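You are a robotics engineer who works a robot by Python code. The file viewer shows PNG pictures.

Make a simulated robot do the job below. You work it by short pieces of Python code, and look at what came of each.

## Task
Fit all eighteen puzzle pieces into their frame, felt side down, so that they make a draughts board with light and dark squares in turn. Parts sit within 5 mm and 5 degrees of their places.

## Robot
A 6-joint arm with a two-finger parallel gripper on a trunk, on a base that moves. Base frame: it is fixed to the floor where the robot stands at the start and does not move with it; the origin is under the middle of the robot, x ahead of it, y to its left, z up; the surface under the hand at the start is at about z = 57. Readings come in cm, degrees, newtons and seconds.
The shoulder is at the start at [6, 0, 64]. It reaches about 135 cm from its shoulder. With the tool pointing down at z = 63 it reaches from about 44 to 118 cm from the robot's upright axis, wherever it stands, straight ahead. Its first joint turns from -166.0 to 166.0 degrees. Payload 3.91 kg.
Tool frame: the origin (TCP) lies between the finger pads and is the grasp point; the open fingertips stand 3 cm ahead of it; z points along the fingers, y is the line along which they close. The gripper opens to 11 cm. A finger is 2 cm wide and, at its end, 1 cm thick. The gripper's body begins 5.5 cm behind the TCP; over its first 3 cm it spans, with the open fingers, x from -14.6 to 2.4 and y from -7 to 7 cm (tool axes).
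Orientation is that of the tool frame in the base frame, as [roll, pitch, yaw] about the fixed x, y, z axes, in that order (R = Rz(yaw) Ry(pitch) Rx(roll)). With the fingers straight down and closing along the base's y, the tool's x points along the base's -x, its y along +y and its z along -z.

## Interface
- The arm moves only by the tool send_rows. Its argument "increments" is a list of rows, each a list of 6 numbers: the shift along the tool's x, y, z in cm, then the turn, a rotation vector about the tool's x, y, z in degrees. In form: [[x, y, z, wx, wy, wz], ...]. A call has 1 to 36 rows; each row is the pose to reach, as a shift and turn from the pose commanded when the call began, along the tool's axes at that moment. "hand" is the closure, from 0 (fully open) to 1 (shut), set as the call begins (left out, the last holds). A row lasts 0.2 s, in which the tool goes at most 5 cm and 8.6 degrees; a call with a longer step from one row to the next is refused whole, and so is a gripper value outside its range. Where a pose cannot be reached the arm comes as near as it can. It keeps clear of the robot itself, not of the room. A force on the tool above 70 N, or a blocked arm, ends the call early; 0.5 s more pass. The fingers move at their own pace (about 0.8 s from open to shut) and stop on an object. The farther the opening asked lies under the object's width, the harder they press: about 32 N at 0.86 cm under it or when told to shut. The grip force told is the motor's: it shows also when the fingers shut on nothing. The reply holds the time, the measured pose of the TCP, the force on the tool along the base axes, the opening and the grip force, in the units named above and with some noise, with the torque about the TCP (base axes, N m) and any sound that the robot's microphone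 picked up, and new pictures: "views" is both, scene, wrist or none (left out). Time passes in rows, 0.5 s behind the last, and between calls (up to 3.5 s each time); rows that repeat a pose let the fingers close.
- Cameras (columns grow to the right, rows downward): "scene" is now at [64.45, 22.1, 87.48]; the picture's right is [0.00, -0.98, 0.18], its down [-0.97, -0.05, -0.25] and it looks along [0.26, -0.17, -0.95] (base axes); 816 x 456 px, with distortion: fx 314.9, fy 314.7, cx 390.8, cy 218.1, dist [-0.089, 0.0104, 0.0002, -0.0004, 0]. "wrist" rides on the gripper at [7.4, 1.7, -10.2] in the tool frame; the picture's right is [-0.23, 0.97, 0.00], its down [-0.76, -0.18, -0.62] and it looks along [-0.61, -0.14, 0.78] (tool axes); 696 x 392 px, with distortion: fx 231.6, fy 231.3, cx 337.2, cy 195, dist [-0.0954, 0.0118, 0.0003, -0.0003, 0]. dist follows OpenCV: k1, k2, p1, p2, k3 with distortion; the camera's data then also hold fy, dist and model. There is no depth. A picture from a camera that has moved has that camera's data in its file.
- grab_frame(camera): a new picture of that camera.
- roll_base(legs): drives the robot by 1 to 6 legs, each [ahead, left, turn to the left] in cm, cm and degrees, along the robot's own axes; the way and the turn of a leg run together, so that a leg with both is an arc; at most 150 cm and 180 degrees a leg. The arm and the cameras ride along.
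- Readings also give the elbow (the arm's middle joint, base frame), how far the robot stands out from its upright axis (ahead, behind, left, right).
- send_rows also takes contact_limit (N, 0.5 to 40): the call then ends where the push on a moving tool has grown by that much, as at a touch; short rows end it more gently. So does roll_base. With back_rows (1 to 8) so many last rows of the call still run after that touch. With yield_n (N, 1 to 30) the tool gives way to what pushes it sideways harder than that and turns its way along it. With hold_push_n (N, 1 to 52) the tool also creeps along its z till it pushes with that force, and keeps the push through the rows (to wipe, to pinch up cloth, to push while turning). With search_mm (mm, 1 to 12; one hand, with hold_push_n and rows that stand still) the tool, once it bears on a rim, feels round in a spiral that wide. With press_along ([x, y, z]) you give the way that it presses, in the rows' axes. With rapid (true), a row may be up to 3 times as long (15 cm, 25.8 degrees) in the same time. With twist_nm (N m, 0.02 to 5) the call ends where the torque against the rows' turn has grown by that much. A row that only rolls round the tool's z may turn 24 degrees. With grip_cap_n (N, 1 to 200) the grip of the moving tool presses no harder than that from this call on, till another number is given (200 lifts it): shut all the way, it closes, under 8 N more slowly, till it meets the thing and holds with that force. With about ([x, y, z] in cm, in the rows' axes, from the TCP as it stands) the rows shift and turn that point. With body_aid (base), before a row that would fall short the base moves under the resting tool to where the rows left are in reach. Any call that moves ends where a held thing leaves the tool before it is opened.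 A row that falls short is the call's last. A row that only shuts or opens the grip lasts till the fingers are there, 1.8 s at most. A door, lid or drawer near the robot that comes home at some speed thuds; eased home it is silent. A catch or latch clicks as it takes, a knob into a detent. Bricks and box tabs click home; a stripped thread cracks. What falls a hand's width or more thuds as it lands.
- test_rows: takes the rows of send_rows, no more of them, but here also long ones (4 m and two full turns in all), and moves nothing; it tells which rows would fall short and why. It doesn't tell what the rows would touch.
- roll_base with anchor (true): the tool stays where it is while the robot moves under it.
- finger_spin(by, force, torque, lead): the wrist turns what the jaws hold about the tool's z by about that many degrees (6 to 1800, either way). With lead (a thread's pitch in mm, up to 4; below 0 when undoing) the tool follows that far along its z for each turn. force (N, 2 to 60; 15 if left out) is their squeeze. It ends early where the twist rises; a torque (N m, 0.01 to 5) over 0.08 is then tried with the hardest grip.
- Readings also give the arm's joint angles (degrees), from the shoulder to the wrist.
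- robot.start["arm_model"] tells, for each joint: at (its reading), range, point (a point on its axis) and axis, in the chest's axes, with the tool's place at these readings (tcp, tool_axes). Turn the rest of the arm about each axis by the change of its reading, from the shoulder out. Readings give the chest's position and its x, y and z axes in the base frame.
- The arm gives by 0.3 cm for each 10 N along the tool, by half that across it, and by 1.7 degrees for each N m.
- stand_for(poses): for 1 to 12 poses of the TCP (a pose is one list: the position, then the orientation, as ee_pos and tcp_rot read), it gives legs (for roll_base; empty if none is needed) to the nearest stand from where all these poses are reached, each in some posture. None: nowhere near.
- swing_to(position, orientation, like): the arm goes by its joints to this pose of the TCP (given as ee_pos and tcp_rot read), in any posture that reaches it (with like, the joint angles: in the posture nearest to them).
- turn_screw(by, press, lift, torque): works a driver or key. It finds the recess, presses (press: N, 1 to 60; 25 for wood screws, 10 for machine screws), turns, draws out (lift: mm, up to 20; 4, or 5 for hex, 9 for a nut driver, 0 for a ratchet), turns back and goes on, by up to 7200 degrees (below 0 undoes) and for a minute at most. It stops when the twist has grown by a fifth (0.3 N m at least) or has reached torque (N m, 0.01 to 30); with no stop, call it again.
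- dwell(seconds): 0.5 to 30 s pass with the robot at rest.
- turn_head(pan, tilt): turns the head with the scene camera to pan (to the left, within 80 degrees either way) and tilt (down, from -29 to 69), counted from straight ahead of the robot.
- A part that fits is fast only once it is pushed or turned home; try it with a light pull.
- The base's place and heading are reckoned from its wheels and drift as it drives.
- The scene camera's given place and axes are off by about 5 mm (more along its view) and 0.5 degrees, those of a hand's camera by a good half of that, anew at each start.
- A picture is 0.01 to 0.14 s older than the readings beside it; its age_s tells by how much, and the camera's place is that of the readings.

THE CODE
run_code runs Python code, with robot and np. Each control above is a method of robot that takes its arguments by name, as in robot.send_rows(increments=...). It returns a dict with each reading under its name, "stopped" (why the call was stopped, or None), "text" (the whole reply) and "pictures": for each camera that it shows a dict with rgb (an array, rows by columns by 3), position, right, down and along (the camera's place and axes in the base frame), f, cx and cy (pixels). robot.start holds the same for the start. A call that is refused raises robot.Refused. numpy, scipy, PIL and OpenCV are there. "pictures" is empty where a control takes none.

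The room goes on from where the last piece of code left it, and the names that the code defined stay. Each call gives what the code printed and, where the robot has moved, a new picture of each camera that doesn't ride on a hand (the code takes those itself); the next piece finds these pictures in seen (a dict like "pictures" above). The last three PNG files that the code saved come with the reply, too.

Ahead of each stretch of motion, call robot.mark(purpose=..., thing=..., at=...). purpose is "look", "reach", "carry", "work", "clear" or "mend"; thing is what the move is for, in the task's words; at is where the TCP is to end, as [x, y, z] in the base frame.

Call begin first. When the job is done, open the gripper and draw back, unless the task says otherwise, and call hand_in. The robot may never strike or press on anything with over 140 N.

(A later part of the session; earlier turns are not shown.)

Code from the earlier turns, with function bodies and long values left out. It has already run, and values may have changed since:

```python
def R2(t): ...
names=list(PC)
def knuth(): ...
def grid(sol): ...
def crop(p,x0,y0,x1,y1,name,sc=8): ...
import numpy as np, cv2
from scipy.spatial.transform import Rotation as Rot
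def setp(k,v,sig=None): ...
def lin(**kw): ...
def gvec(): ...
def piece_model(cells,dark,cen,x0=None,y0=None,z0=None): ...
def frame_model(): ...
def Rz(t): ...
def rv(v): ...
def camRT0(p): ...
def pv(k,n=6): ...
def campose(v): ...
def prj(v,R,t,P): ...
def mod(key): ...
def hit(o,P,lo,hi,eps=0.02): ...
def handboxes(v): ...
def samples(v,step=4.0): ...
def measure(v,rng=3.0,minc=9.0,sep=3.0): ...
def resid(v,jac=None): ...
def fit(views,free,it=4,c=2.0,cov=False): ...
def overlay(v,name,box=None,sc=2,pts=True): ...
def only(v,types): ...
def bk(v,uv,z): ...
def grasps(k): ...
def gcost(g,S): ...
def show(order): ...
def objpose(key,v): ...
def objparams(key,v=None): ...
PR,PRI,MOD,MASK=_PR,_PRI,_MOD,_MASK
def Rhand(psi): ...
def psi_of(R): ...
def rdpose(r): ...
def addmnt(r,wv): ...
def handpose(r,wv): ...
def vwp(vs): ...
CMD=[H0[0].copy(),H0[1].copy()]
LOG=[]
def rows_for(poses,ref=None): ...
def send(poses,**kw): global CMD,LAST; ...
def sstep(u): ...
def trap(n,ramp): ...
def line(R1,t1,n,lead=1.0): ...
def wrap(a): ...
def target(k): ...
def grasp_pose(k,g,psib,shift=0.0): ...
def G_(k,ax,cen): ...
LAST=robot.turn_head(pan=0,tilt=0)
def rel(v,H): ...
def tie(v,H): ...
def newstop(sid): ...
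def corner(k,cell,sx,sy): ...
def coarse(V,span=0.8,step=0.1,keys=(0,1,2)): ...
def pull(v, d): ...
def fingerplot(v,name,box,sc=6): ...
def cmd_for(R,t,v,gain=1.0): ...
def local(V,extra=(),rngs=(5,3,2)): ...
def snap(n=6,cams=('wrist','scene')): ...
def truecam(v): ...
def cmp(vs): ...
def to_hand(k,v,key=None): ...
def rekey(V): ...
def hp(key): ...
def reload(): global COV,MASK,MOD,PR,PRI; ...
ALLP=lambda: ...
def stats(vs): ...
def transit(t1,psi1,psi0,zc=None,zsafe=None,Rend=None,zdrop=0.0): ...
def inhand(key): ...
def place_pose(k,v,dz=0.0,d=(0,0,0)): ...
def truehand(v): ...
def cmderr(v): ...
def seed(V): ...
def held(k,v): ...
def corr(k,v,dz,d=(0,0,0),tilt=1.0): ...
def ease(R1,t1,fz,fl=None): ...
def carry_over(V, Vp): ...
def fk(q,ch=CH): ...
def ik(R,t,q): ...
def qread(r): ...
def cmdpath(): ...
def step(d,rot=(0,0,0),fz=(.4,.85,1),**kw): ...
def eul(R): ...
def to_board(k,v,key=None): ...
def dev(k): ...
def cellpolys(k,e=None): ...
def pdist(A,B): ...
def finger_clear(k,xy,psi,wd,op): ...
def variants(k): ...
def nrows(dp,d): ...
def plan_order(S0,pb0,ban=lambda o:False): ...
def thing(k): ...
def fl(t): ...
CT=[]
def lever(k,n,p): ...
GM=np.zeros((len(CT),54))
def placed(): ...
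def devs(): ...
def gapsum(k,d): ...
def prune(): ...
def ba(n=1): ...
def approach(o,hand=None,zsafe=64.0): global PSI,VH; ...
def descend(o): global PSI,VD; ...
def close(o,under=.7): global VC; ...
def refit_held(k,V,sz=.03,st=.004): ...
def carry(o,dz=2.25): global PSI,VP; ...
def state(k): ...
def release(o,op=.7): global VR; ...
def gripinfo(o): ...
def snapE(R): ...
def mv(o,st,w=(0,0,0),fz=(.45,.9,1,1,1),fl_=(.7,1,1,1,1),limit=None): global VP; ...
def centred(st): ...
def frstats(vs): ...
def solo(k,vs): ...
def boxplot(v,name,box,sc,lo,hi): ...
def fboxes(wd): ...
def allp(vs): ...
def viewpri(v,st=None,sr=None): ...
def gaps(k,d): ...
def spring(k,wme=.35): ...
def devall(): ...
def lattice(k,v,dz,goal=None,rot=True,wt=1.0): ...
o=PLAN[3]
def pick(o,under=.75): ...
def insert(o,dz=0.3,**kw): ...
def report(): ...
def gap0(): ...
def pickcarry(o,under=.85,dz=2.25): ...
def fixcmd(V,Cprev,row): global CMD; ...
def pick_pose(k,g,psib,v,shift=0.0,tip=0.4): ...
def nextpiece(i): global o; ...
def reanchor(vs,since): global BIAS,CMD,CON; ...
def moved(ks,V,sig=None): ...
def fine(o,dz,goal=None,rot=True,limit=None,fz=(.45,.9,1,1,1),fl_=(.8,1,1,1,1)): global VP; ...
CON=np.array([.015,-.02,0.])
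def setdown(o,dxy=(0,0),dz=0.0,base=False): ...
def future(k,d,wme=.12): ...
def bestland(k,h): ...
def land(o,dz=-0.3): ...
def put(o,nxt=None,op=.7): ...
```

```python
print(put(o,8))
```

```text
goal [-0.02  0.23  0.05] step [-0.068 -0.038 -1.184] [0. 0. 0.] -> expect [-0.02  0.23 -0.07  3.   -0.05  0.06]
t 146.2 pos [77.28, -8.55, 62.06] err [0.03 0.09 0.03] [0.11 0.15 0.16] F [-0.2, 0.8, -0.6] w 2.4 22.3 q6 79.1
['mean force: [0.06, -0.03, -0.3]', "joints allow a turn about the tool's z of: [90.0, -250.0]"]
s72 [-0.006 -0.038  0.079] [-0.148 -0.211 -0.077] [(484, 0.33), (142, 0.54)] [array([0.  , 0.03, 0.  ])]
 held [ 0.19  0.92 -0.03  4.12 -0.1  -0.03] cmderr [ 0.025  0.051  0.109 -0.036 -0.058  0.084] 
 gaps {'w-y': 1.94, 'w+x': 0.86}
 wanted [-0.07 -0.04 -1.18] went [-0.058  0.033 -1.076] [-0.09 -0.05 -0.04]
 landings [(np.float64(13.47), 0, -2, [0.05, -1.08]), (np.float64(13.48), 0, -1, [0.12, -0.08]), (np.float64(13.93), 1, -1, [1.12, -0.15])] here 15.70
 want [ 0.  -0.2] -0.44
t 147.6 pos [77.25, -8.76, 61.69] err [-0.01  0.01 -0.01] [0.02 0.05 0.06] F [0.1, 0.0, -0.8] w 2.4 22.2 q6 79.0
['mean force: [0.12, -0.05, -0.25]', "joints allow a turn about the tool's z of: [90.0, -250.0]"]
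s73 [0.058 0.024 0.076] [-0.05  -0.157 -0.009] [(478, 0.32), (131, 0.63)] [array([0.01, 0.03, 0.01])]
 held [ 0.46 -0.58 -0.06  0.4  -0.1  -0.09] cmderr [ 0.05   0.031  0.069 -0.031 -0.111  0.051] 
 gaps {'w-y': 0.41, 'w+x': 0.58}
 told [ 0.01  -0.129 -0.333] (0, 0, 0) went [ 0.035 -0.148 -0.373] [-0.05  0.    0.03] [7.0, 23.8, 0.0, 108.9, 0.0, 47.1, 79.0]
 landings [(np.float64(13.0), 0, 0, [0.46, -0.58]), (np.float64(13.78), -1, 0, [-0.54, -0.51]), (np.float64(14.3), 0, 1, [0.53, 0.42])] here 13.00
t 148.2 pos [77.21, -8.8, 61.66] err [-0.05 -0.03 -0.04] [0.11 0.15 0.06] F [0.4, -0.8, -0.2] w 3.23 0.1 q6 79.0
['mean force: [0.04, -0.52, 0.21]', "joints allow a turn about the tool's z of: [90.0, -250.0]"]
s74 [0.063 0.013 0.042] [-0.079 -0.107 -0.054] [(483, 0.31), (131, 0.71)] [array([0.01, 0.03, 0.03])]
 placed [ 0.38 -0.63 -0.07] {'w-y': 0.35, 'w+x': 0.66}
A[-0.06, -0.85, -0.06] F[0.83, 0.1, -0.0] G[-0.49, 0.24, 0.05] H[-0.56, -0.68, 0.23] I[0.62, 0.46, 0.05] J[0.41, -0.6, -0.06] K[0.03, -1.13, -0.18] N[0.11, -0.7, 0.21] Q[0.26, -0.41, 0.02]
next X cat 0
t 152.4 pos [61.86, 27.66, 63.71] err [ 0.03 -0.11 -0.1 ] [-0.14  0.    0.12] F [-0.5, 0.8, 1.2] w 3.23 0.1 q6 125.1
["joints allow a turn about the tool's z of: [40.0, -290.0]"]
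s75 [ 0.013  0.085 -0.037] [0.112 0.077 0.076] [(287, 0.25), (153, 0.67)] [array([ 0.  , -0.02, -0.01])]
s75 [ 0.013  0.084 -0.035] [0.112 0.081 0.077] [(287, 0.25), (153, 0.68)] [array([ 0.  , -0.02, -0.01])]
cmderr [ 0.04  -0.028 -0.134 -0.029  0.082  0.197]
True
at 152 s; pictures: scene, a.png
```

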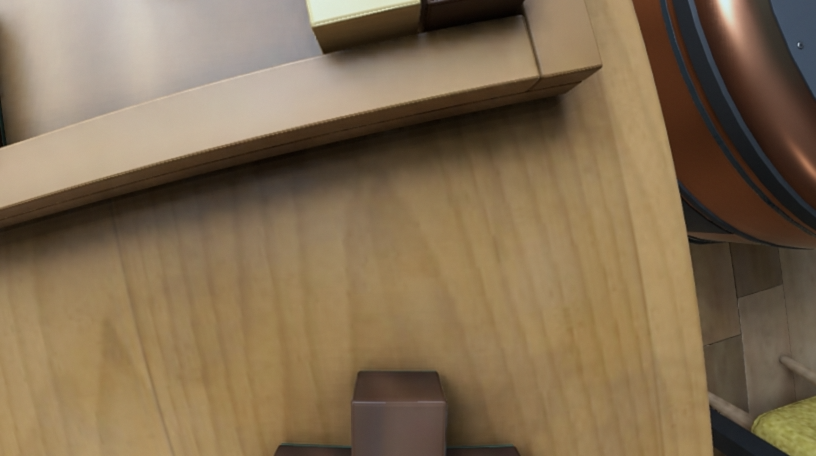

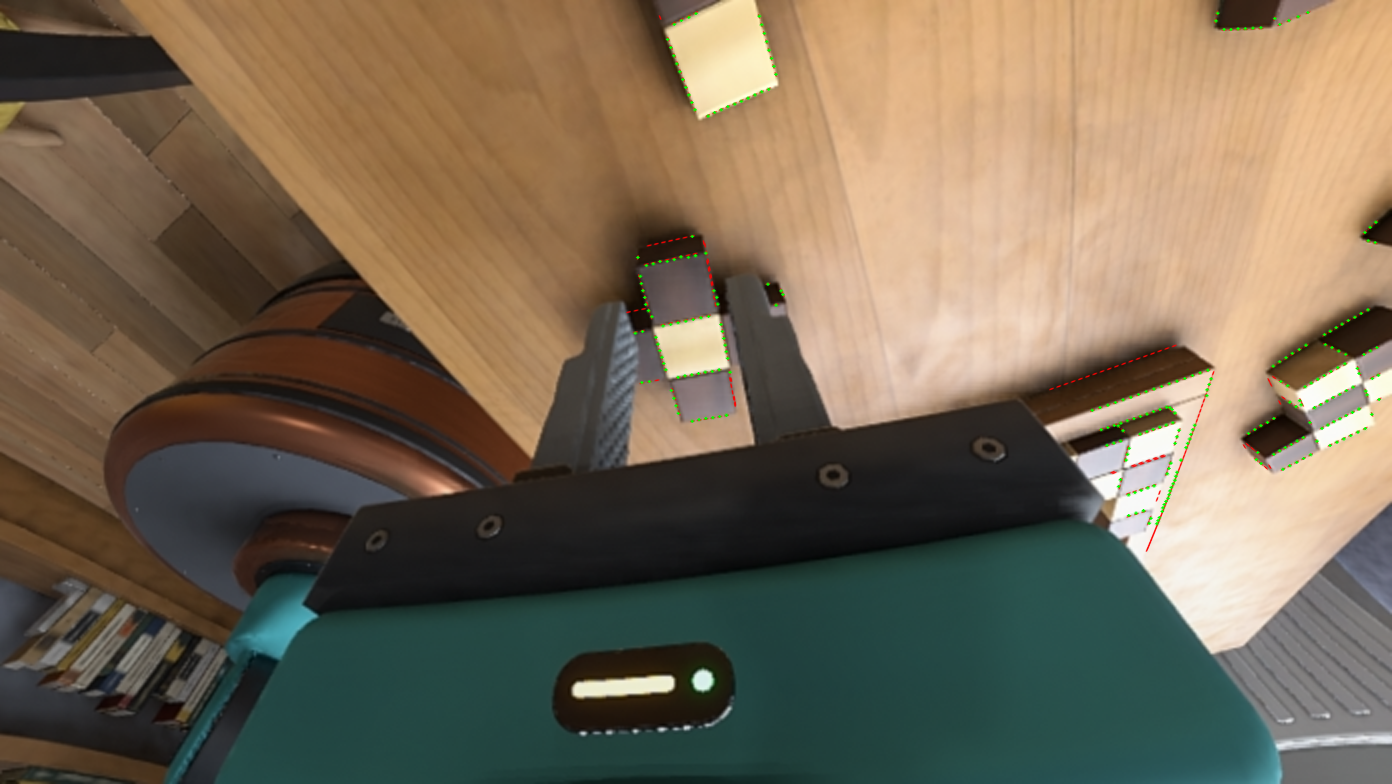

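```python
CON=np.array([.025,0.0,0.02]); BIAS=CON.copy()
pickcarry(o,.75); overlay(VP[1],'b.png')
```

```text
step [-0.  -0.  -3.3] [0.  0.  0.5]
t 154.0 pos [61.82, 27.84, 60.45] err [-0.01  0.07 -0.06] [-0.13  0.1   0.22] F [-0.7, 0.1, -1.4] w 3.92 0.1 q6 125.7
["joints allow a turn about the tool's z of: [40.0, -290.0]"]
s76 [ 0.048 -0.027  0.036] [ 0.018  0.069 -0.045] [(240, 0.31), (39, 0.27)] [array([-0.  , -0.03,  0.  ])]
 off (tool axes) [-0.06 -0.01  0.08] [-0.07  0.09 -0.18]
t 154.9 pos [61.81, 27.88, 60.45] err [-0.02  0.11 -0.06] [-0.37 -0.16  0.02] F [0.6, 0.5, 0.1] w 2.44 25.3 q6 126.2
['mean force: [-0.02, -0.04, 0.08]', "joints allow a turn about the tool's z of: [40.0, -290.0]"]
s77 [ 0.066 -0.098 -0.083] [0.142 0.143 0.123] [(214, 0.31), (36, 0.39)] [array([ 0.  , -0.04,  0.01])]
 before [ 2.624 -0.033 -3.623 90.208 -0.136  0.182] 
 in hand [ 2.608  0.031 -3.631 90.315 -0.129  0.202]
 grip centre in tool [-0.008  0.017  3.621]
t 159.3 pos [71.82, -6.53, 63.81] err [-0.03 -0.02 -0.01] [ 0.08 -0.32 -0.08] F [0.1, -0.4, -0.4] w 2.44 25.5 q6 80.5
["joints allow a turn about the tool's z of: [90.0, -250.0]"]
s78 [ 0.014 -0.126  0.012] [-0.018  0.114 -0.005] [(584, 0.31), (382, 1.21)] [array([-0., -0.,  0.])]
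 in hand [ 2.615  0.03  -3.652 90.436 -0.027  0.503]
 held [-0.4  -1.51  0.16 22.1   0.59 -0.26] cmderr [-0.014 -0.15   0.003  0.062 -0.201 -0.086] 
 gaps {'N-x': 0.53, 'N-y': -0.05, 'w-y': -0.49, 'J+x': 1.68, 'J-y': 0.08}
 grip centre in tool [-0.015  0.011  3.629]
A[-0.06, -0.86, -0.06] F[0.81, 0.11, -0.01] G[-0.38, 0.27, 0.07] H[-0.56, -0.69, 0.23] I[0.69, 0.45, 0.05] J[0.41, -0.63, -0.1] K[0.03, -1.14, -0.18] N[0.12, -0.71, 0.21] Q[0.26, -0.41, 0.02]
 held [-0.42 -1.54  0.13 22.1   0.58 -0.26] cmderr [-0.021 -0.146  0.006  0.063 -0.214 -0.091] 
 gaps {'N-x': 0.48, 'N-y': -0.06, 'w-y': -0.52, 'J+x': 1.71, 'J-y': 0.04}
 goal [ 0.36 -0.55 -0.01]
at 159 s; pictures: scene, a.png, b.png
```

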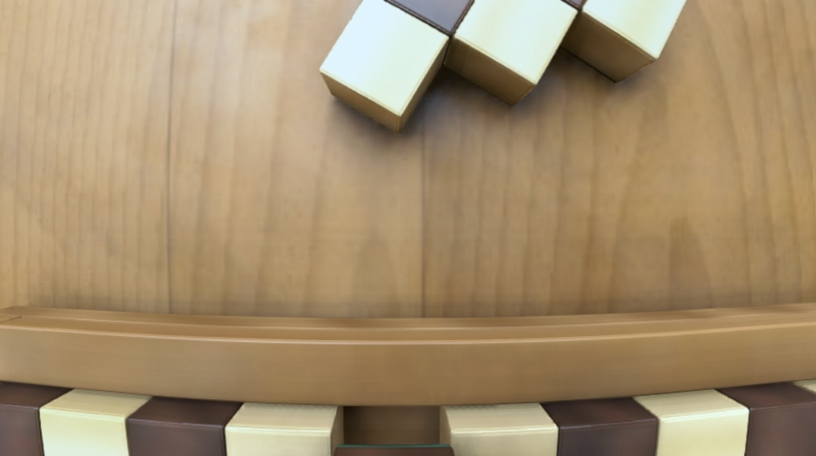

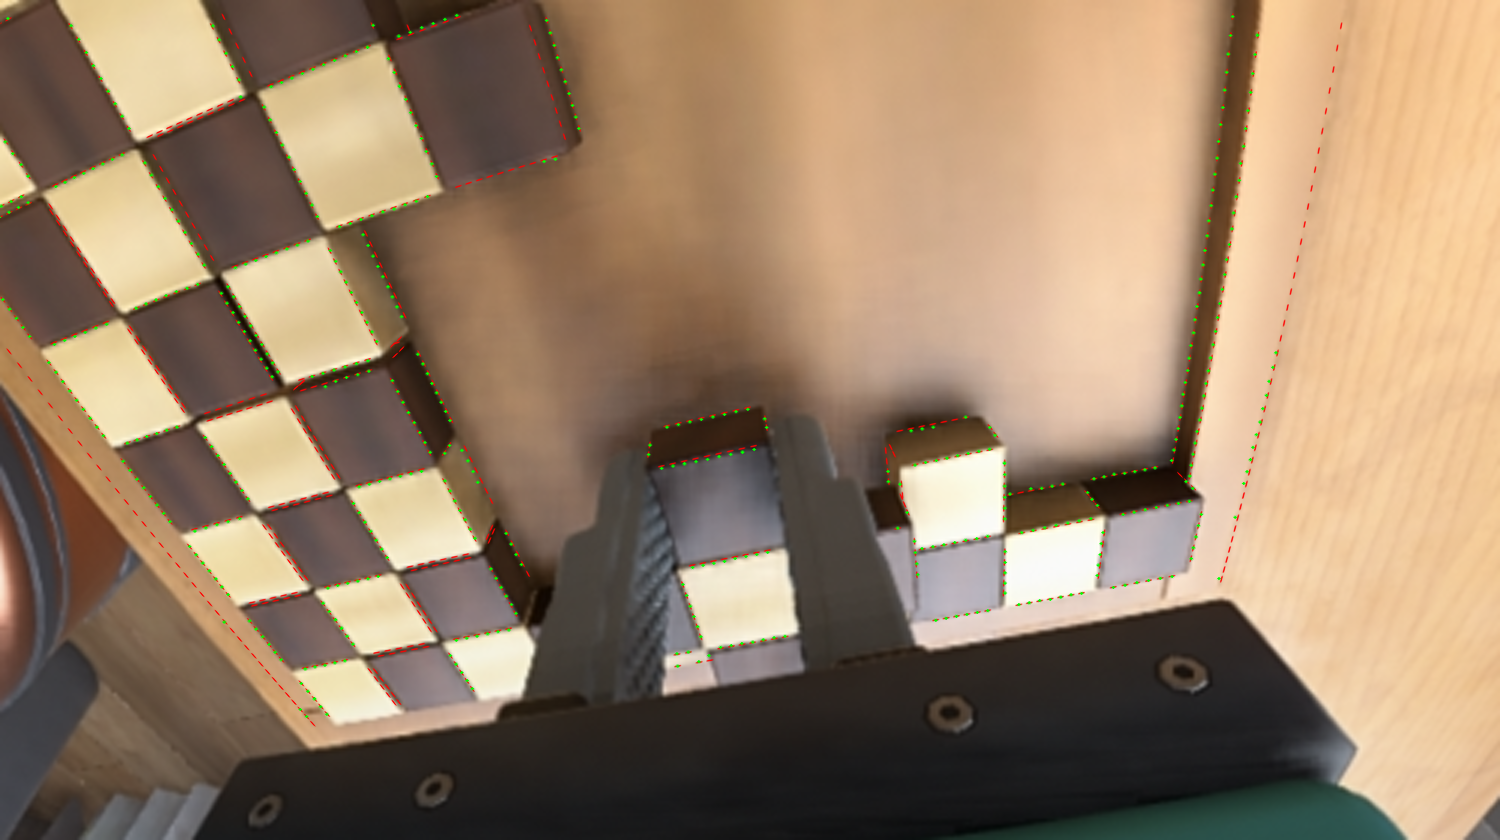

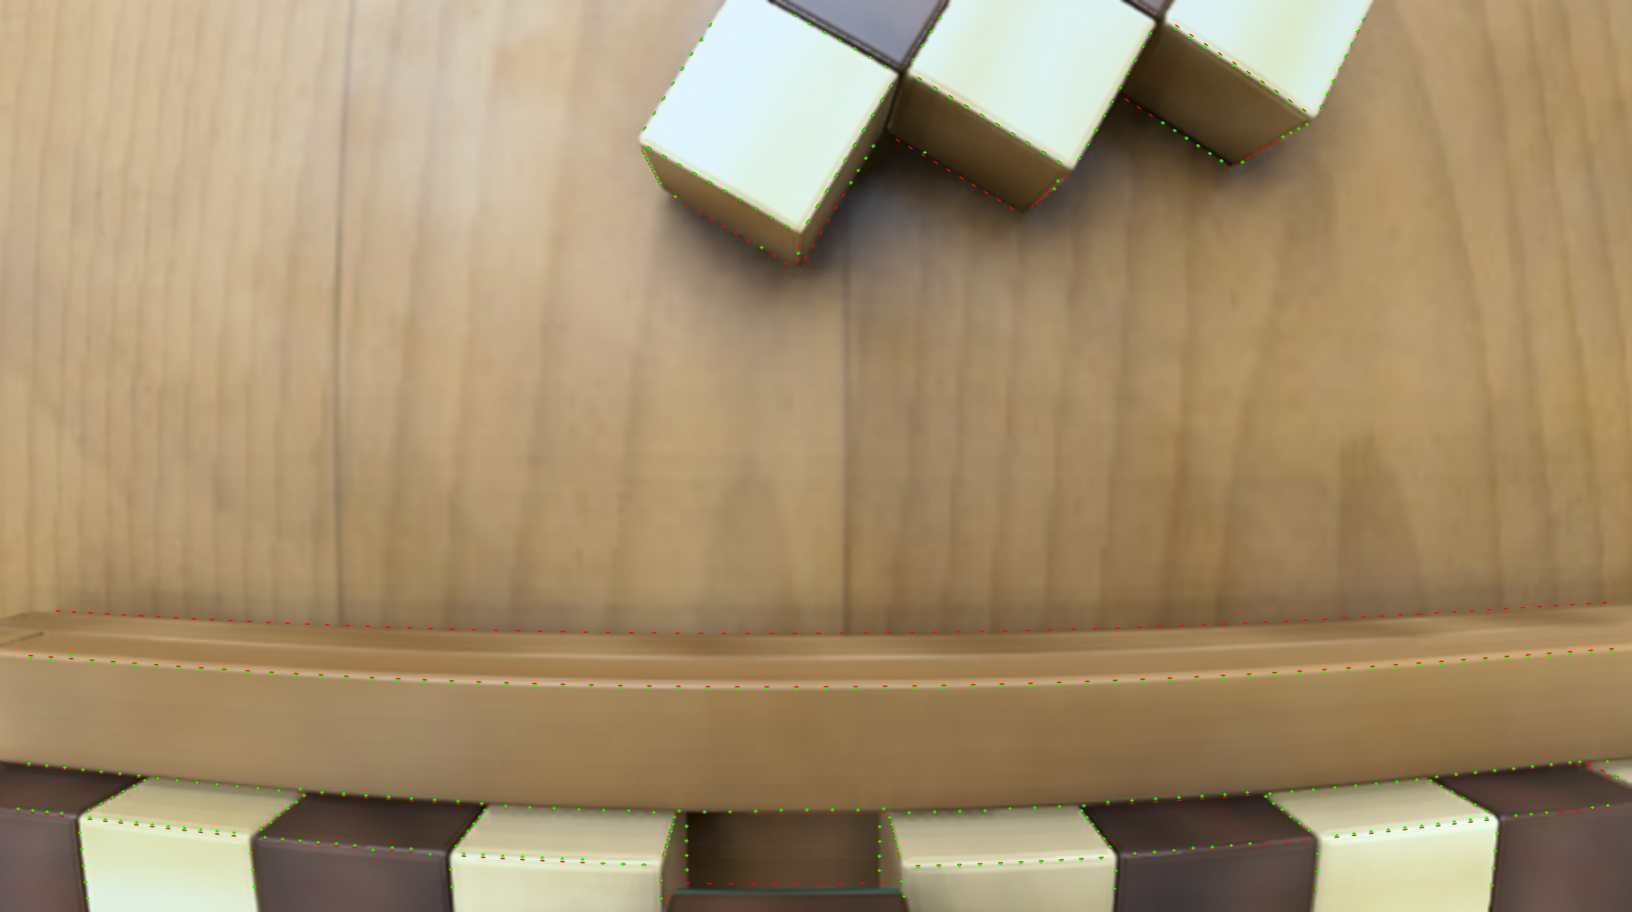

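```python
print(put(o,9))
```

```text
goal [ 0.23 -0.02 -0.03] step [ 0.056  0.188 -1.932] [ 0.  -0.5  0. ] -> expect [ 0.23 -0.02  0.13  3.    0.08 -0.25]
t 161.3 pos [71.76, -6.56, 61.91] err [-0.1  -0.1   0.04] [-0.08 -0.05 -0.  ] F [-1.0, -0.5, -0.6] w 2.44 25.8 q6 81.3
['mean force: [-0.31, 0.07, -0.24]', "joints allow a turn about the tool's z of: [90.0, -250.0]"]
s79 [ 0.094  0.043 -0.061] [ 0.075  0.07  -0.015] [(548, 0.33), (152, 1.73)] [array([ 0.01,  0.01, -0.01])]
 held [-0.11 -0.53  0.13  2.58  0.08 -0.19] cmderr [-0.005 -0.053 -0.023 -0.001  0.019 -0.02 ] 
 gaps {'N-x': 0.79, 'N-y': 0.95, 'w-y': 0.49, 'J+x': 1.4, 'J-y': 1.05}
 wanted [ 0.06  0.19 -1.93] went [ 0.026  0.135 -1.975] [ 0.06 -0.51  0.  ]
 landings [(np.float64(11.8), 1, 0, [0.89, -0.6]), (np.float64(11.92), 0, 0, [-0.11, -0.53]), (np.float64(12.72), 0, -1, [-0.18, -1.53])] here 11.92
 want [0.1 0. ] -0.29
t 162.7 pos [71.97, -6.51, 61.55] err [0.04 0.01 0.01] [-0.08 -0.05 -0.  ] F [0.1, 0.2, 0.6] w 2.44 25.8 q6 81.2
['mean force: [-0.28, 0.92, -0.15]', "joints allow a turn about the tool's z of: [90.0, -250.0]"]
s80 [-0.006 -0.038  0.037] [ 0.072  0.097 -0.025] [(553, 0.33), (121, 1.16)] [array([ 0.01, -0.01, -0.03])]
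 held [ 0.95 -0.92  0.12 -0.04  0.07 -0.16] cmderr [ 0.036 -0.031  0.045 -0.004  0.046 -0.03 ] 
 gaps {'N-x': 1.85, 'N-y': 0.56, 'w-y': 0.1, 'J+x': 0.35, 'J-y': 0.65}
 told [ 0.07  -0.053 -0.331] (0, 0, 0) went [ 0.111 -0.031 -0.263] [ 0.03 -0.    0.01] [5.5, 19.6, 0.0, 116.0, -0.6, 43.9, 81.2]
 landings [(np.float64(11.77), -1, 0, [-0.05, -0.85]), (np.float64(11.82), 0, 0, [0.95, -0.92]), (np.float64(12.62), 0, 1, [1.02, 0.08])] here 11.82
t 163.3 pos [71.94, -6.54, 61.52] err [ 0.01 -0.02 -0.02] [ 0.02  0.06 -0.01] F [-1.0, -0.7, 0.6] w 3.2 0.0 q6 81.2
['mean force: [-0.21, 0.34, 0.21]', "joints allow a turn about the tool's z of: [90.0, -250.0]"]
s81 [-0.012 -0.036  0.034] [ 0.007  0.055 -0.022] [(553, 0.35), (123, 1.42)] [array([ 0.01,  0.  , -0.01])]
 placed [ 0.94 -0.82 -0.18] {'N-x': 1.63, 'N-y': 0.73, 'w-y': 0.19, 'J+x': 0.49, 'J-y': 0.65}
A[-0.06, -0.88, -0.07] F[0.79, 0.13, 0.01] G[-0.35, 0.27, 0.06] H[-0.55, -0.7, 0.21] I[0.71, 0.45, 0.04] J[0.41, -0.61, -0.05] K[0.04, -1.15, -0.18] N[0.11, -0.74, 0.23] Q[0.27, -0.4, 0.01] X[0.94, -0.8, -0.17]
next E cat 0
t 166.3 pos [93.27, 6.21, 63.63] err [-0.01  0.14 -0.16] [-0.13 -0.23  0.22] F [-0.4, -0.5, 0.3] w 3.2 0.0 q6 60.1
["joints allow a turn about the tool's z of: [110.0, -230.0]"]
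s82 [ 0.06  -0.079  0.089] [0.018 0.034 0.012] [(653, 0.3), (0, nan)] [array([0., 0., 0.])]
s82 [ 0.056 -0.091  0.092] [ 0.007  0.008 -0.004] [(653, 0.29), (0, nan)] [array([0., 0., 0.])]
cmderr [ 0.044  0.049 -0.069 -0.125 -0.225  0.216]
True
at 166 s; pictures: scene, a.png
```

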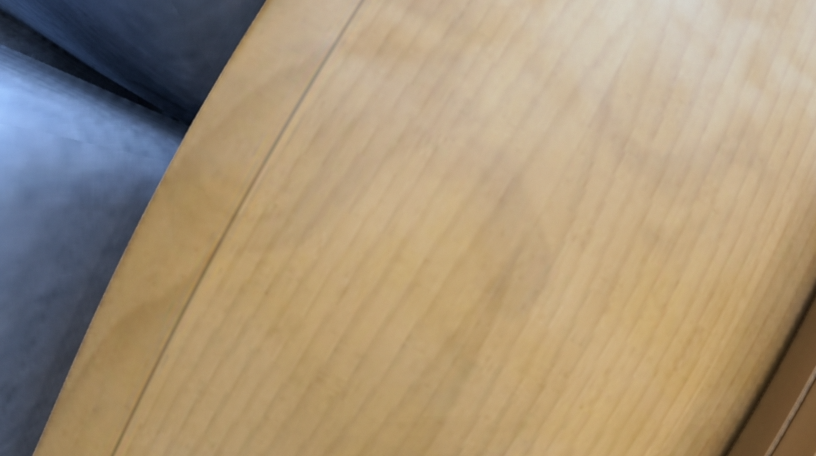

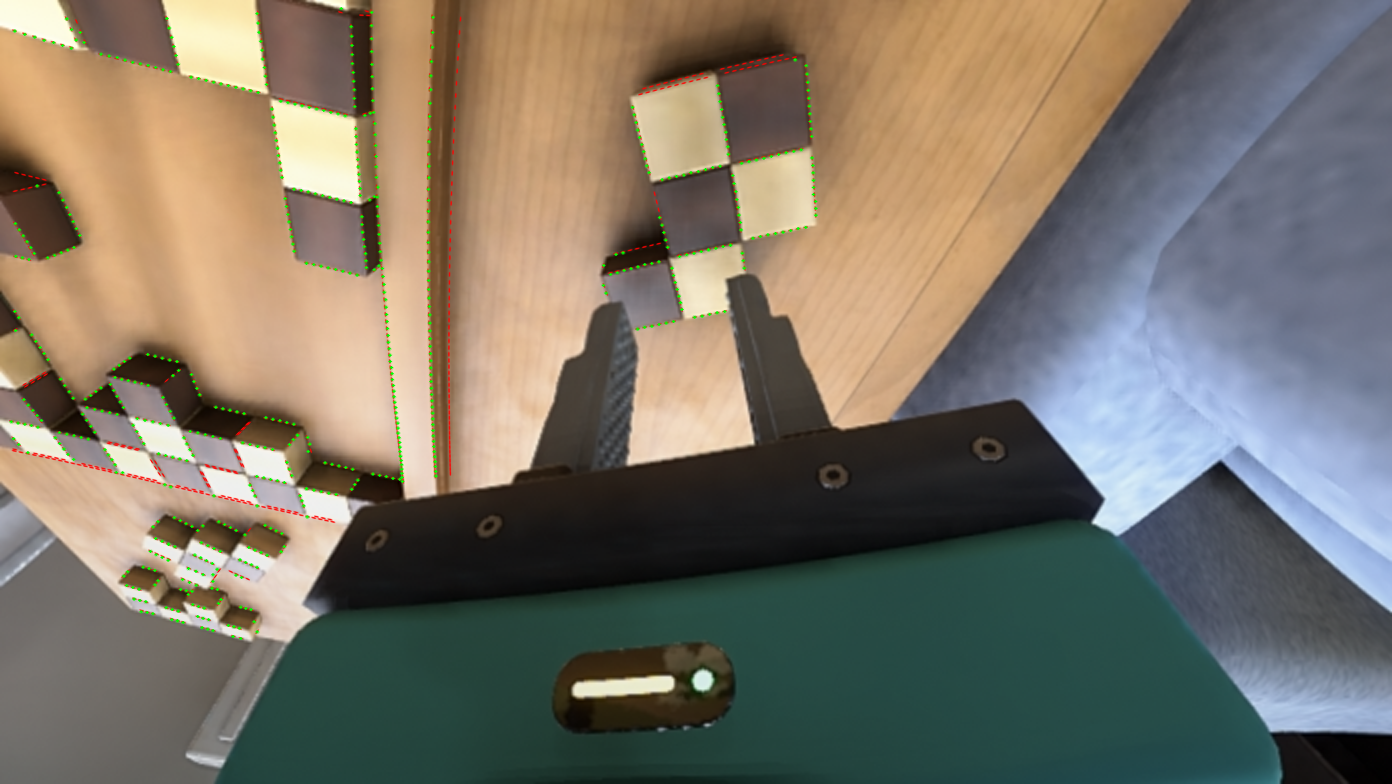

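```python
CON=np.array([.015,-.02,0.01]); BIAS=CON.copy()
pickcarry(o,.8)
```

```text
step [-0.  -0.1 -3.3] [0.  0.  0.5]
t 168.0 pos [93.27, 6.07, 60.39] err [-0.01  0.1  -0.1 ] [-0.13 -0.23  0.32] F [0.3, -0.4, -0.8] w 6.5 0.2 q6 60.6
["joints allow a turn about the tool's z of: [110.0, -230.0]"]
s83 [ 0.061 -0.07   0.035] [ 0.012  0.03  -0.13 ] [(659, 0.35), (0, nan)] [array([0., 0., 0.])]
 off (tool axes) [0.05 0.01 0.02] [ 0.18  0.17 -0.21]
t 169.0 pos [93.3, 6.08, 60.42] err [ 0.02  0.11 -0.07] [-0.05 -0.18  0.32] F [0.5, 0.0, -0.2] w 5.02 25.4 q6 60.5
['mean force: [-0.07, 0.16, 0.13]', "joints allow a turn about the tool's z of: [110.0, -230.0]"]
s84 [-0.01  -0.038  0.04 ] [-0.116  0.023 -0.119] [(636, 0.3), (0, nan)] [array([0., 0., 0.])]
 before [-2.612  1.726 -3.7   90.198 -0.117  0.184] 
 in hand [-2.611  1.718 -3.691 90.193 -0.134  0.163]
 grip centre in tool [ 0.005 -0.007  3.694]
t 172.6 pos [68.33, 7.63, 63.8] err [ 0.03  0.03 -0.09] [-0.27 -0.16 -0.18] F [-0.7, 0.1, -0.3] w 5.02 25.1 q6 3.7
["joints allow a turn about the tool's z of: [170.0, -170.0]"]
s85 [-0.017  0.055  0.042] [0.03  0.024 0.011] [(856, 0.38), (391, 0.48)] [array([0.01, 0.02, 0.01])]
 in hand [-2.62   1.721 -3.667 90.244 -0.081  0.157]
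 held [ 0.04  0.96 -0.11 22.07 -0.25  0.08] cmderr [ 0.008  0.081 -0.044 -0.24  -0.134 -0.169] 
 gaps {'Q-x': 0.74, 'Q-y': 2.38, 'w+y': 0.02, 'F-y': 1.8, 'F-x': 0.17}
 grip centre in tool [ 0.013 -0.002  3.671]
A[-0.06, -0.87, -0.07] F[0.79, 0.13, 0.02] G[-0.43, 0.27, 0.04] H[-0.54, -0.7, 0.22] I[0.6, 0.5, -0.02] J[0.39, -0.58, -0.06] K[0.05, -1.14, -0.18] N[0.11, -0.73, 0.23] Q[0.27, -0.4, 0.02] X[0.91, -0.7, -0.01]
 held [ 0.03  0.96 -0.11 22.08 -0.25  0.09] cmderr [ 0.006  0.081 -0.046 -0.238 -0.131 -0.165] 
 gaps {'Q-x': 0.73, 'Q-y': 2.37, 'w+y': 0.02, 'F-y': 1.8, 'F-x': 0.17}
 goal [-0.07 -0.02  0.3 ]
at 173 s; pictures: scene, a.png
```

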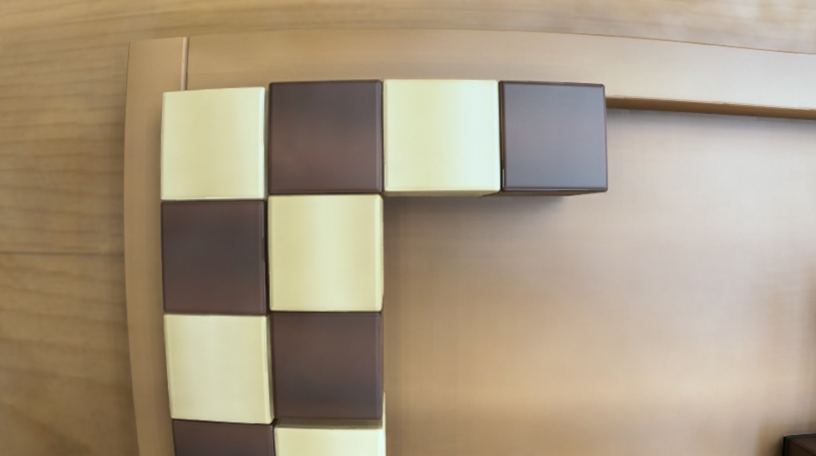

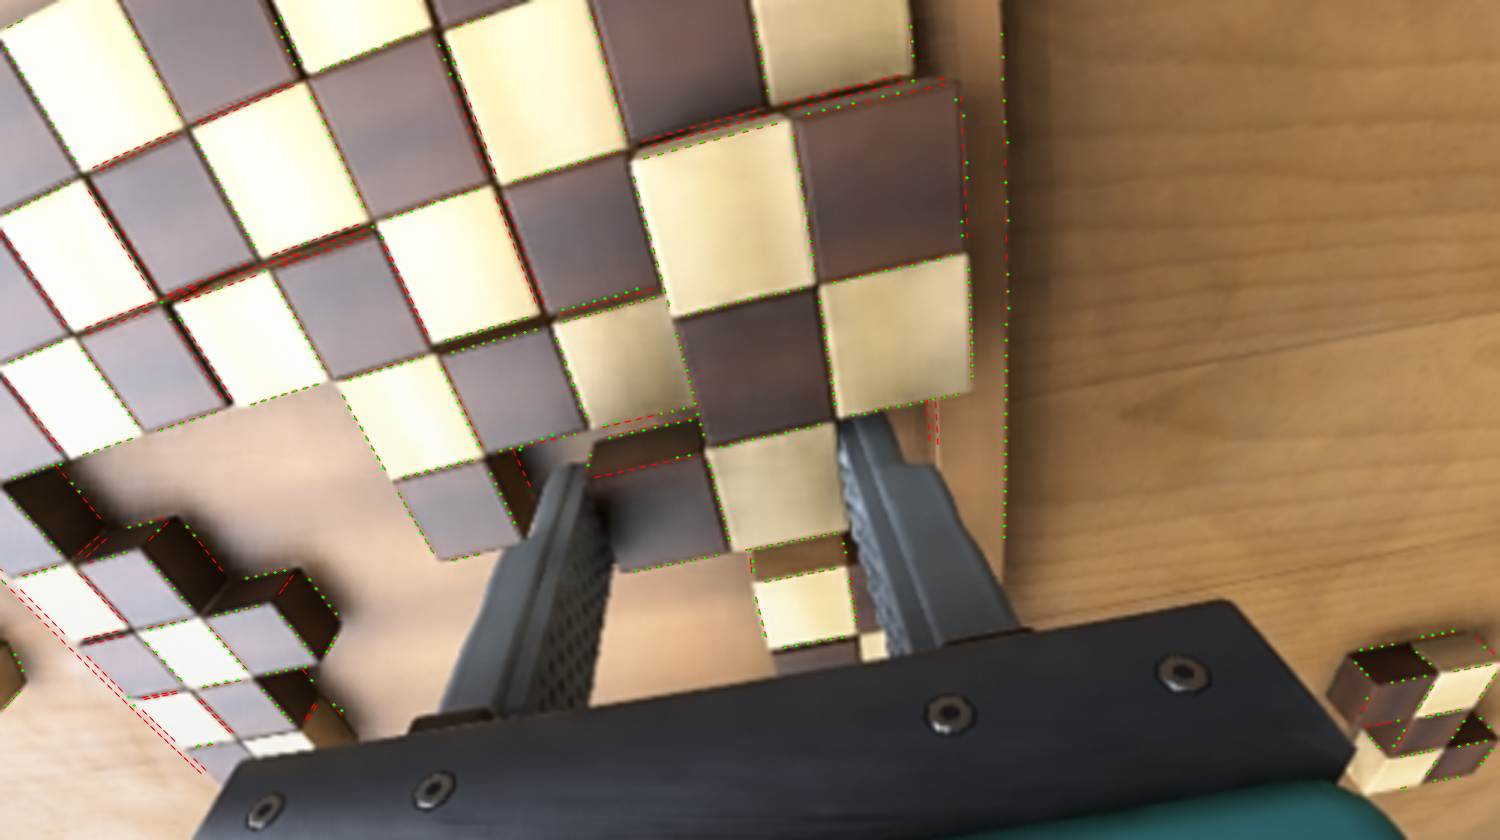

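```python
h=insert(o,0.35,goal=(1.0,0.0,0.0))
if not LAST['stopped'] and h[3]<5:
    h=setdown(o,np.array([-.75,0.05])-h[:2],-.2); moved(['F','Q'],VP,.1); state('E')
```

```text
goal [1. 0. 0.] step [ 0.104 -0.09  -1.858] [0. 0. 0.] -> expect [ 1.    0.   -0.11  3.5  -0.25  0.09]
t 174.6 pos [68.35, 7.67, 61.96] err [-0.05  0.05 -0.01] [-0.08 -0.05 -0.05] F [-0.5, 0.1, -0.9] w 5.02 25.2 q6 3.7
['mean force: [-0.26, -0.01, -0.58]', "joints allow a turn about the tool's z of: [170.0, -170.0]"]
s86 [ 0.03  -0.02  -0.015] [0.016 0.025 0.03 ] [(834, 0.34), (306, 0.59)] [array([0.  , 0.02, 0.01])]
 held [ 0.7   0.54 -0.1   3.14 -0.26  0.09] cmderr [-0.02   0.035 -0.026 -0.064 -0.028 -0.018] 
 gaps {'Q-x': 1.4, 'Q-y': 1.95, 'w+y': 0.44, 'F-y': 1.38, 'F-x': 0.85}
 wanted [ 0.1  -0.09 -1.86] went [ 0.07  -0.035 -1.894] [ 0.02 -0.   -0.01]
 want [-0.14 -0.06] -0.33
t 176.0 pos [68.31, 7.63, 61.72] err [0.09 0.02 0.12] [ 0.12 -0.04 -0.05] F [0.7, 0.1, 1.8] w 5.02 25.0 q6 3.4
['mean force: [0.79, -0.32, 2.81]', "joints allow a turn about the tool's z of: [170.0, -170.0]"]
s87 [-0.015 -0.052 -0.09 ] [0.01  0.004 0.027] [(800, 0.41), (291, 0.69)] [array([-0.  ,  0.02,  0.01])]
 held [-0.18  0.01 -0.1   0.04 -0.07  0.07] cmderr [ 0.072 -0.033  0.029  0.13  -0.036 -0.021] 
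 gaps {'Q-x': 0.52, 'Q-y': 1.42, 'w+y': 0.97, 'F-y': 0.85, 'F-x': -0.03}
 told [-0.176 -0.004 -0.37 ] (0, 0, 0) went [-0.085 -0.072 -0.315] [-0.19 -0.02  0.  ] [-7.0, 17.0, 0.0, 120.1, 0.0, 42.6, 3.4]
s87 [-0.018 -0.059 -0.093] [ 0.013 -0.011  0.034] [(757, 0.29), (290, 0.68)] [array([-0.  ,  0.03,  0.01])]
{'F': array([ 0.34, -0.  ,  0.48]), 'Q': array([ 0.2 , -0.52,  0.2 ])}
 held [-0.22 -0.07 -0.09 -0.   -0.07  0.05] cmderr [ 0.068 -0.04   0.026  0.132 -0.051 -0.014] 
 gaps {'Q-x': 0.54, 'Q-y': 1.32, 'w+y': 1.06, 'F-y': 0.77, 'F-x': 0.63}
at 176 s; pictures: scene
```

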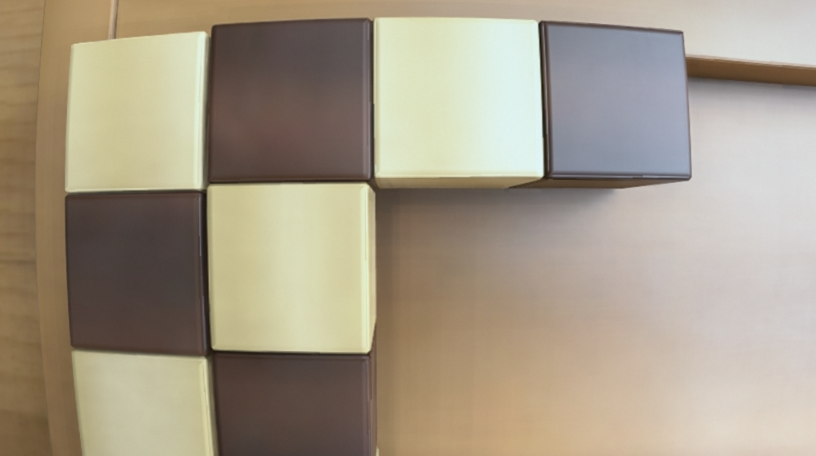

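```python
import inspect
release(o); ba(); devall(); nextpiece(10)
```

```text
t 176.8 pos [68.33, 7.62, 61.46] err [ 0.11  0.01 -0.14] [ 0.11  0.06 -0.05] F [-0.2, 0.5, -0.7] w 5.85 0.1 q6 3.4
['mean force: [0.18, -0.01, 1.17]', "joints allow a turn about the tool's z of: [170.0, -170.0]"]
s88 [-0.083 -0.029  0.035] [ 0.019 -0.05   0.018] [(750, 0.31), (292, 0.75)] [array([0.01, 0.03, 0.01])]
 placed [-0.29 -0.08 -0.24] {'Q-x': 0.43, 'Q-y': 1.35, 'w+y': 0.97, 'F-y': 0.73, 'F-x': 0.45}
A[-0.06, -0.88, -0.09] E[-0.29, -0.08, -0.23] F[0.32, -0.01, 0.47] G[-0.44, 0.26, 0.0] H[-0.54, -0.7, 0.23] I[0.57, 0.51, -0.03] J[0.35, -0.61, -0.08] K[0.05, -1.14, -0.17] N[0.1, -0.75, 0.24] Q[0.16, -0.52, 0.32] X[0.88, -0.71, 0.13]
next P cat 0
t 181.2 pos [70.69, 39.44, 63.74] err [-0.03  0.07 -0.06] [-0.06 -0.08  0.02] F [0.3, 0.2, 0.0] w 5.85 0.0 q6 -59.9
["joints allow a turn about the tool's z of: [230.0, -110.0]"]
s89 [ 0.035 -0.013 -0.098] [-0.045  0.042  0.001] [(462, 0.38), (192, 0.48)] [array([-0.01, -0.02,  0.01])]
s89 [ 0.034 -0.02  -0.098] [-0.024  0.038  0.017] [(462, 0.38), (192, 0.48)] [array([-0.  , -0.01,  0.01])]
cmderr [ 0.004  0.052 -0.154 -0.082 -0.044  0.037]
at 181 s; pictures: scene, a.png
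```

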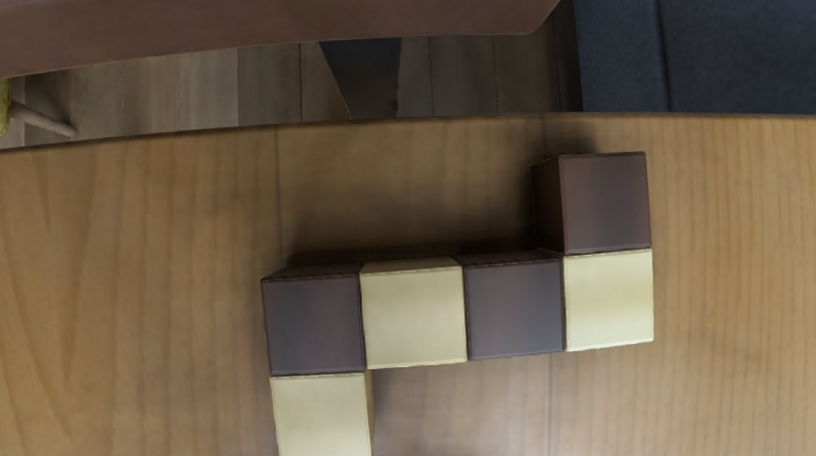

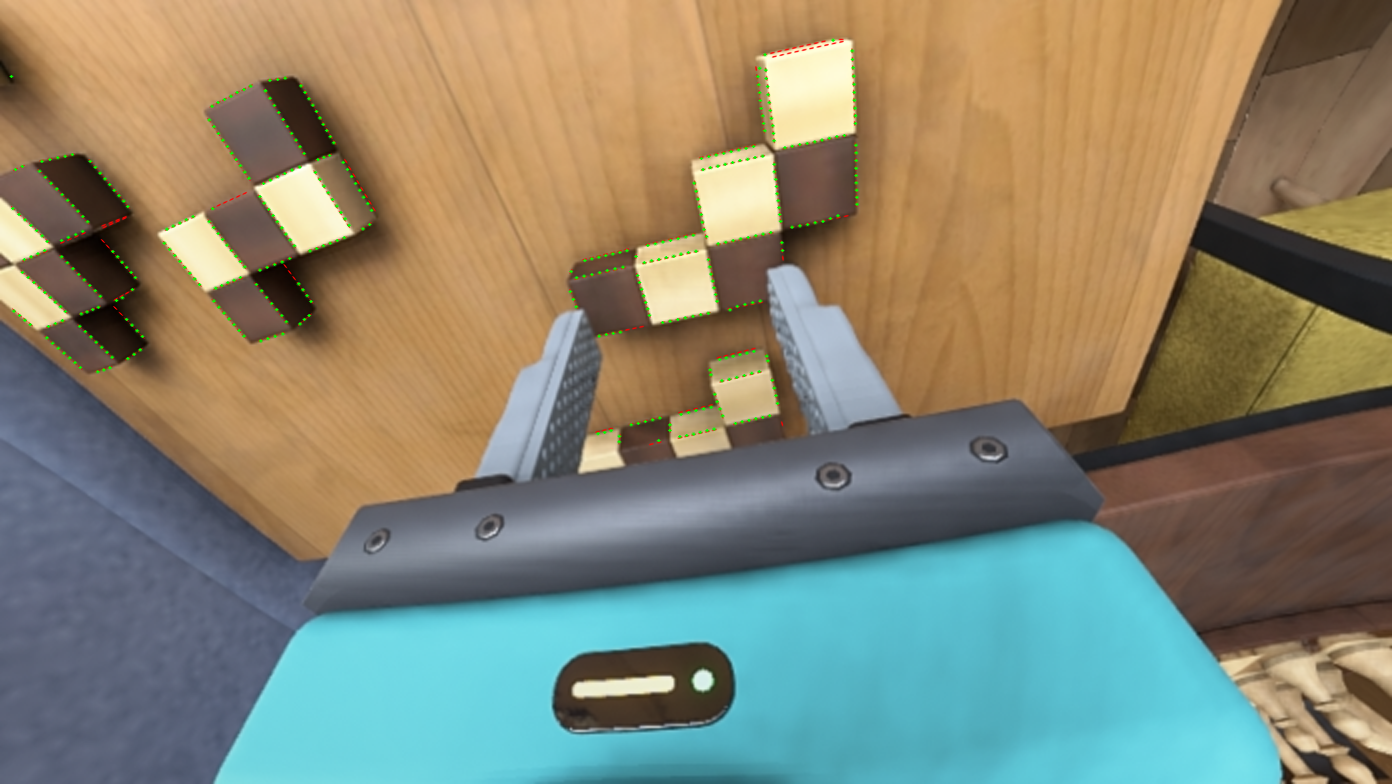

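```python
pickcarry(o,.75)
```

```text
step [ 0.  -0.1 -3.2] [ 0. -0. -0.]
t 182.7 pos [70.63, 39.17, 60.53] err [-0.09 -0.1  -0.07] [-0.06  0.02  0.02] F [-0.2, 0.2, -0.1] w 9.13 0.1 q6 -59.9
["joints allow a turn about the tool's z of: [230.0, -110.0]"]
s90 [0.085 0.062 0.014] [-0.082 -0.028  0.01 ] [(424, 0.41), (168, 0.91)] [array([-0.01, -0.  ,  0.01])]
 off (tool axes) [-0.11 -0.02  0.14] [ 0.07 -0.18 -0.03]
t 183.5 pos [70.64, 39.28, 60.45] err [-0.08  0.01 -0.15] [-0.16  0.02  0.02] F [-0.1, -0.1, -0.5] w 7.62 25.4 q6 -59.8
['mean force: [-0.39, -0.24, 0.21]', "joints allow a turn about the tool's z of: [230.0, -110.0]"]
s91 [0.092 0.018 0.012] [-0.049 -0.025 -0.027] [(416, 0.35), (159, 0.89)] [array([-0.01, -0.01,  0.01])]
 before [ -1.678   2.149  -3.722 -89.936  -0.076  -0.249] 
 in hand [ -1.64    2.165  -3.722 -89.91   -0.078  -0.256]
 grip centre in tool [-0.096  0.001  3.712]
t 188.3 pos [71.76, -4.12, 63.88] err [ 0.04 -0.14 -0.03] [-0.17  0.21  0.12] F [-0.3, -0.7, -0.6] w 7.62 25.3 q6 -97.1
["joints allow a turn about the tool's z of: [270.0, -70.0]"]
s92 [-0.043  0.064  0.046] [ 0.017 -0.117  0.011] [(650, 0.36), (698, 0.51)] [array([-0.01,  0.  , -0.  ])]
 in hand [ -1.641   2.166  -3.721 -89.946  -0.125  -0.256]
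 held [-0.24 -0.67 -0.   22.64  0.07  0.06] cmderr [-0.001 -0.073  0.015 -0.157  0.092  0.131] 
 gaps {'N-x': 0.69, 'A-x': 0.78, 'N-y': 0.96, 'X+x': 2.03, 'X-y': 1.01}
 grip centre in tool [-0.094  0.001  3.709]
A[-0.06, -0.88, -0.09] E[-0.31, -0.01, -0.19] F[0.35, 0.02, 0.45] G[-0.44, 0.27, -0.01] H[-0.54, -0.7, 0.22] I[0.57, 0.5, -0.02] J[0.36, -0.62, -0.07] K[0.05, -1.14, -0.17] N[0.1, -0.75, 0.25] Q[0.29, -0.49, 0.06] X[0.88, -0.71, 0.08]
 held [-0.23 -0.67 -0.   22.65  0.07  0.06] cmderr [-0.004 -0.076  0.016 -0.153  0.092  0.129] 
 gaps {'N-x': 0.71, 'A-x': 0.79, 'N-y': 0.96, 'X+x': 2.06, 'X-y': 1.02}
 goal [ 0.45 -0.61  0.2 ]
at 188 s; pictures: scene, a.png
```

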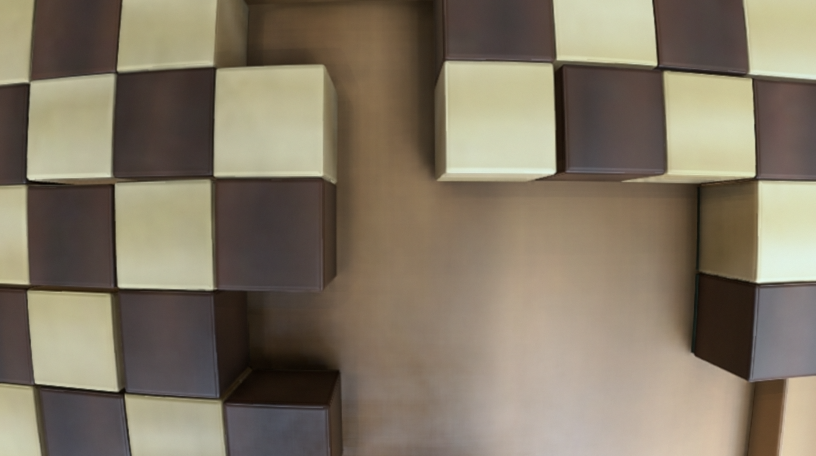

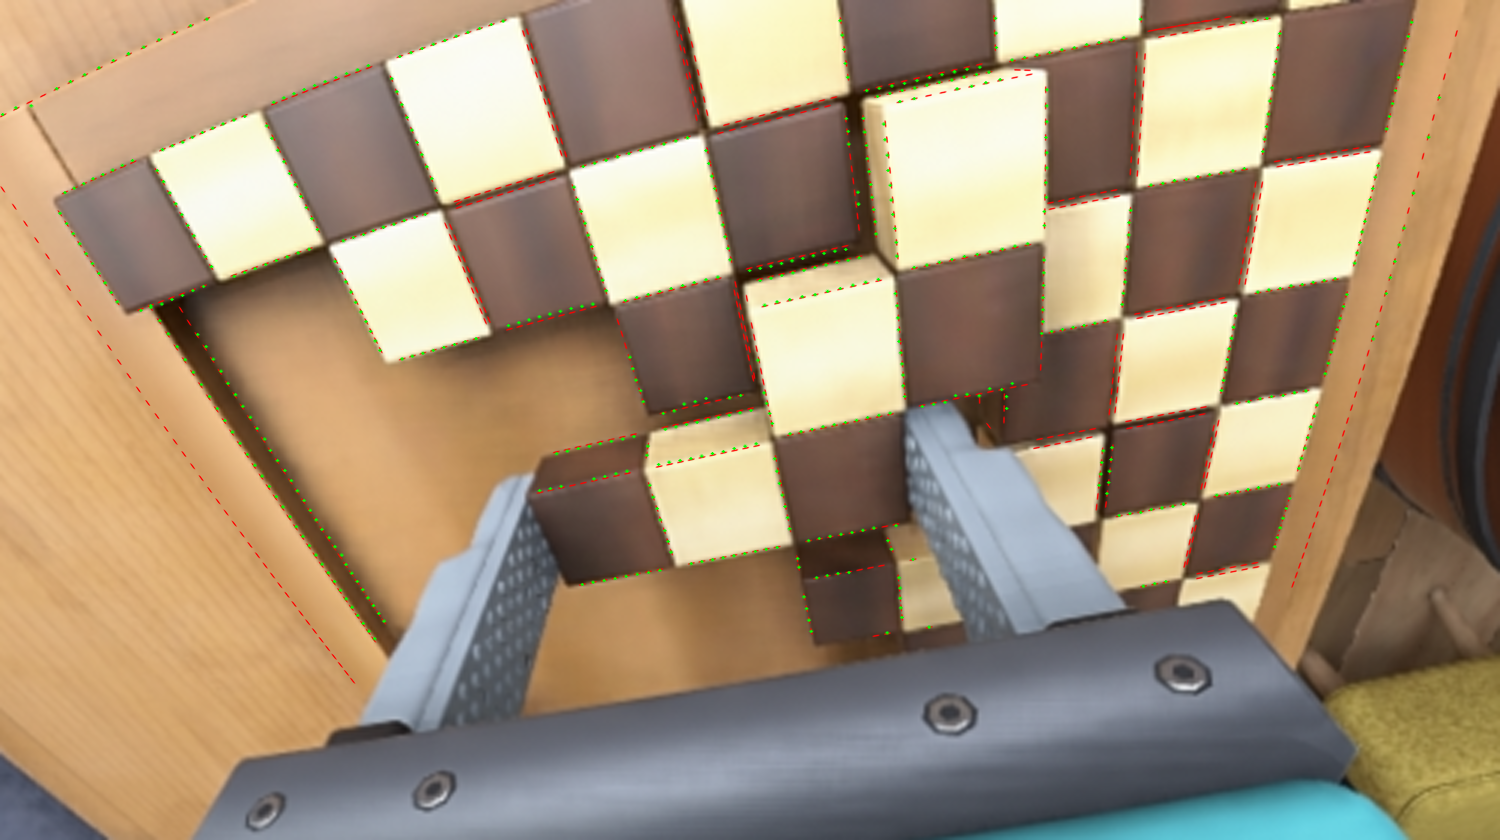

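```python
print(put(o,11))
```

```text
goal [ 0.43 -0.2   0.01] step [ 0.058  0.051 -1.965] [0. 0. 0.] -> expect [ 0.43 -0.2  -0.    3.    0.07  0.06]
t 190.3 pos [71.69, -4.05, 62.0] err [-0.07 -0.06  0.05] [-0.05  0.14  0.02] F [-0.8, -0.1, -0.6] w 7.62 25.5 q6 -97.1
['mean force: [-0.07, -0.11, -0.38]', "joints allow a turn about the tool's z of: [270.0, -70.0]"]
s93 [ 0.05   0.086 -0.059] [-0.013 -0.087  0.024] [(617, 0.38), (332, 0.99)] [array([ 0.  , -0.02,  0.01])]
 held [0.07 0.24 0.01 2.81 0.03 0.09] cmderr [-0.018  0.025 -0.011 -0.065  0.048  0.04 ] 
 gaps {'N-x': 1.01, 'A-x': 1.09, 'N-y': 1.86, 'X+x': 1.76, 'X-y': 1.94}
 wanted [ 0.06  0.05 -1.96] went [ 0.025  0.096 -1.986] [-0.03  0.03 -0.01]
 landings [(np.float64(8.54), 0, -1, [0.0, -0.76]), (np.float64(8.78), 1, -1, [1.0, -0.83]), (np.float64(9.25), 0, 0, [0.07, 0.24])] here 9.25
 want [ 0.  -0.1] -0.31
t 191.7 pos [71.7, -4.13, 61.64] err [-0.02 -0.09  0.02] [-0.05  0.04  0.02] F [0.3, 0.3, 1.7] w 7.62 25.2 q6 -97.1
['mean force: [0.71, -0.14, 1.6]', "joints allow a turn about the tool's z of: [270.0, -70.0]"]
s94 [-0.013  0.106  0.009] [-0.003 -0.134  0.03 ] [(624, 0.39), (326, 0.68)] [array([-0.,  0.,  0.])]
 held [-0.4  -0.31  0.02 -0.17  0.04 -0.05] cmderr [-0.037  0.02   0.028 -0.048 -0.098  0.046] 
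 gaps {'N-x': 0.55, 'A-x': 0.62, 'N-y': 1.31, 'X+x': 2.23, 'X-y': 1.39}
 told [-0.033 -0.055 -0.332] (0, 0, 0) went [-0.053 -0.06  -0.292] [ 0.15 -0.01 -0.01] [3.5, 19.3, 0.0, 116.4, -0.3, 44.1, -97.1]
 landings [(np.float64(8.5), 1, 0, [0.6, -0.38]), (np.float64(9.05), 1, -1, [0.53, -1.38]), (np.float64(9.1), 0, 0, [-0.4, -0.31])] here 9.10
False
at 192 s; pictures: scene
```

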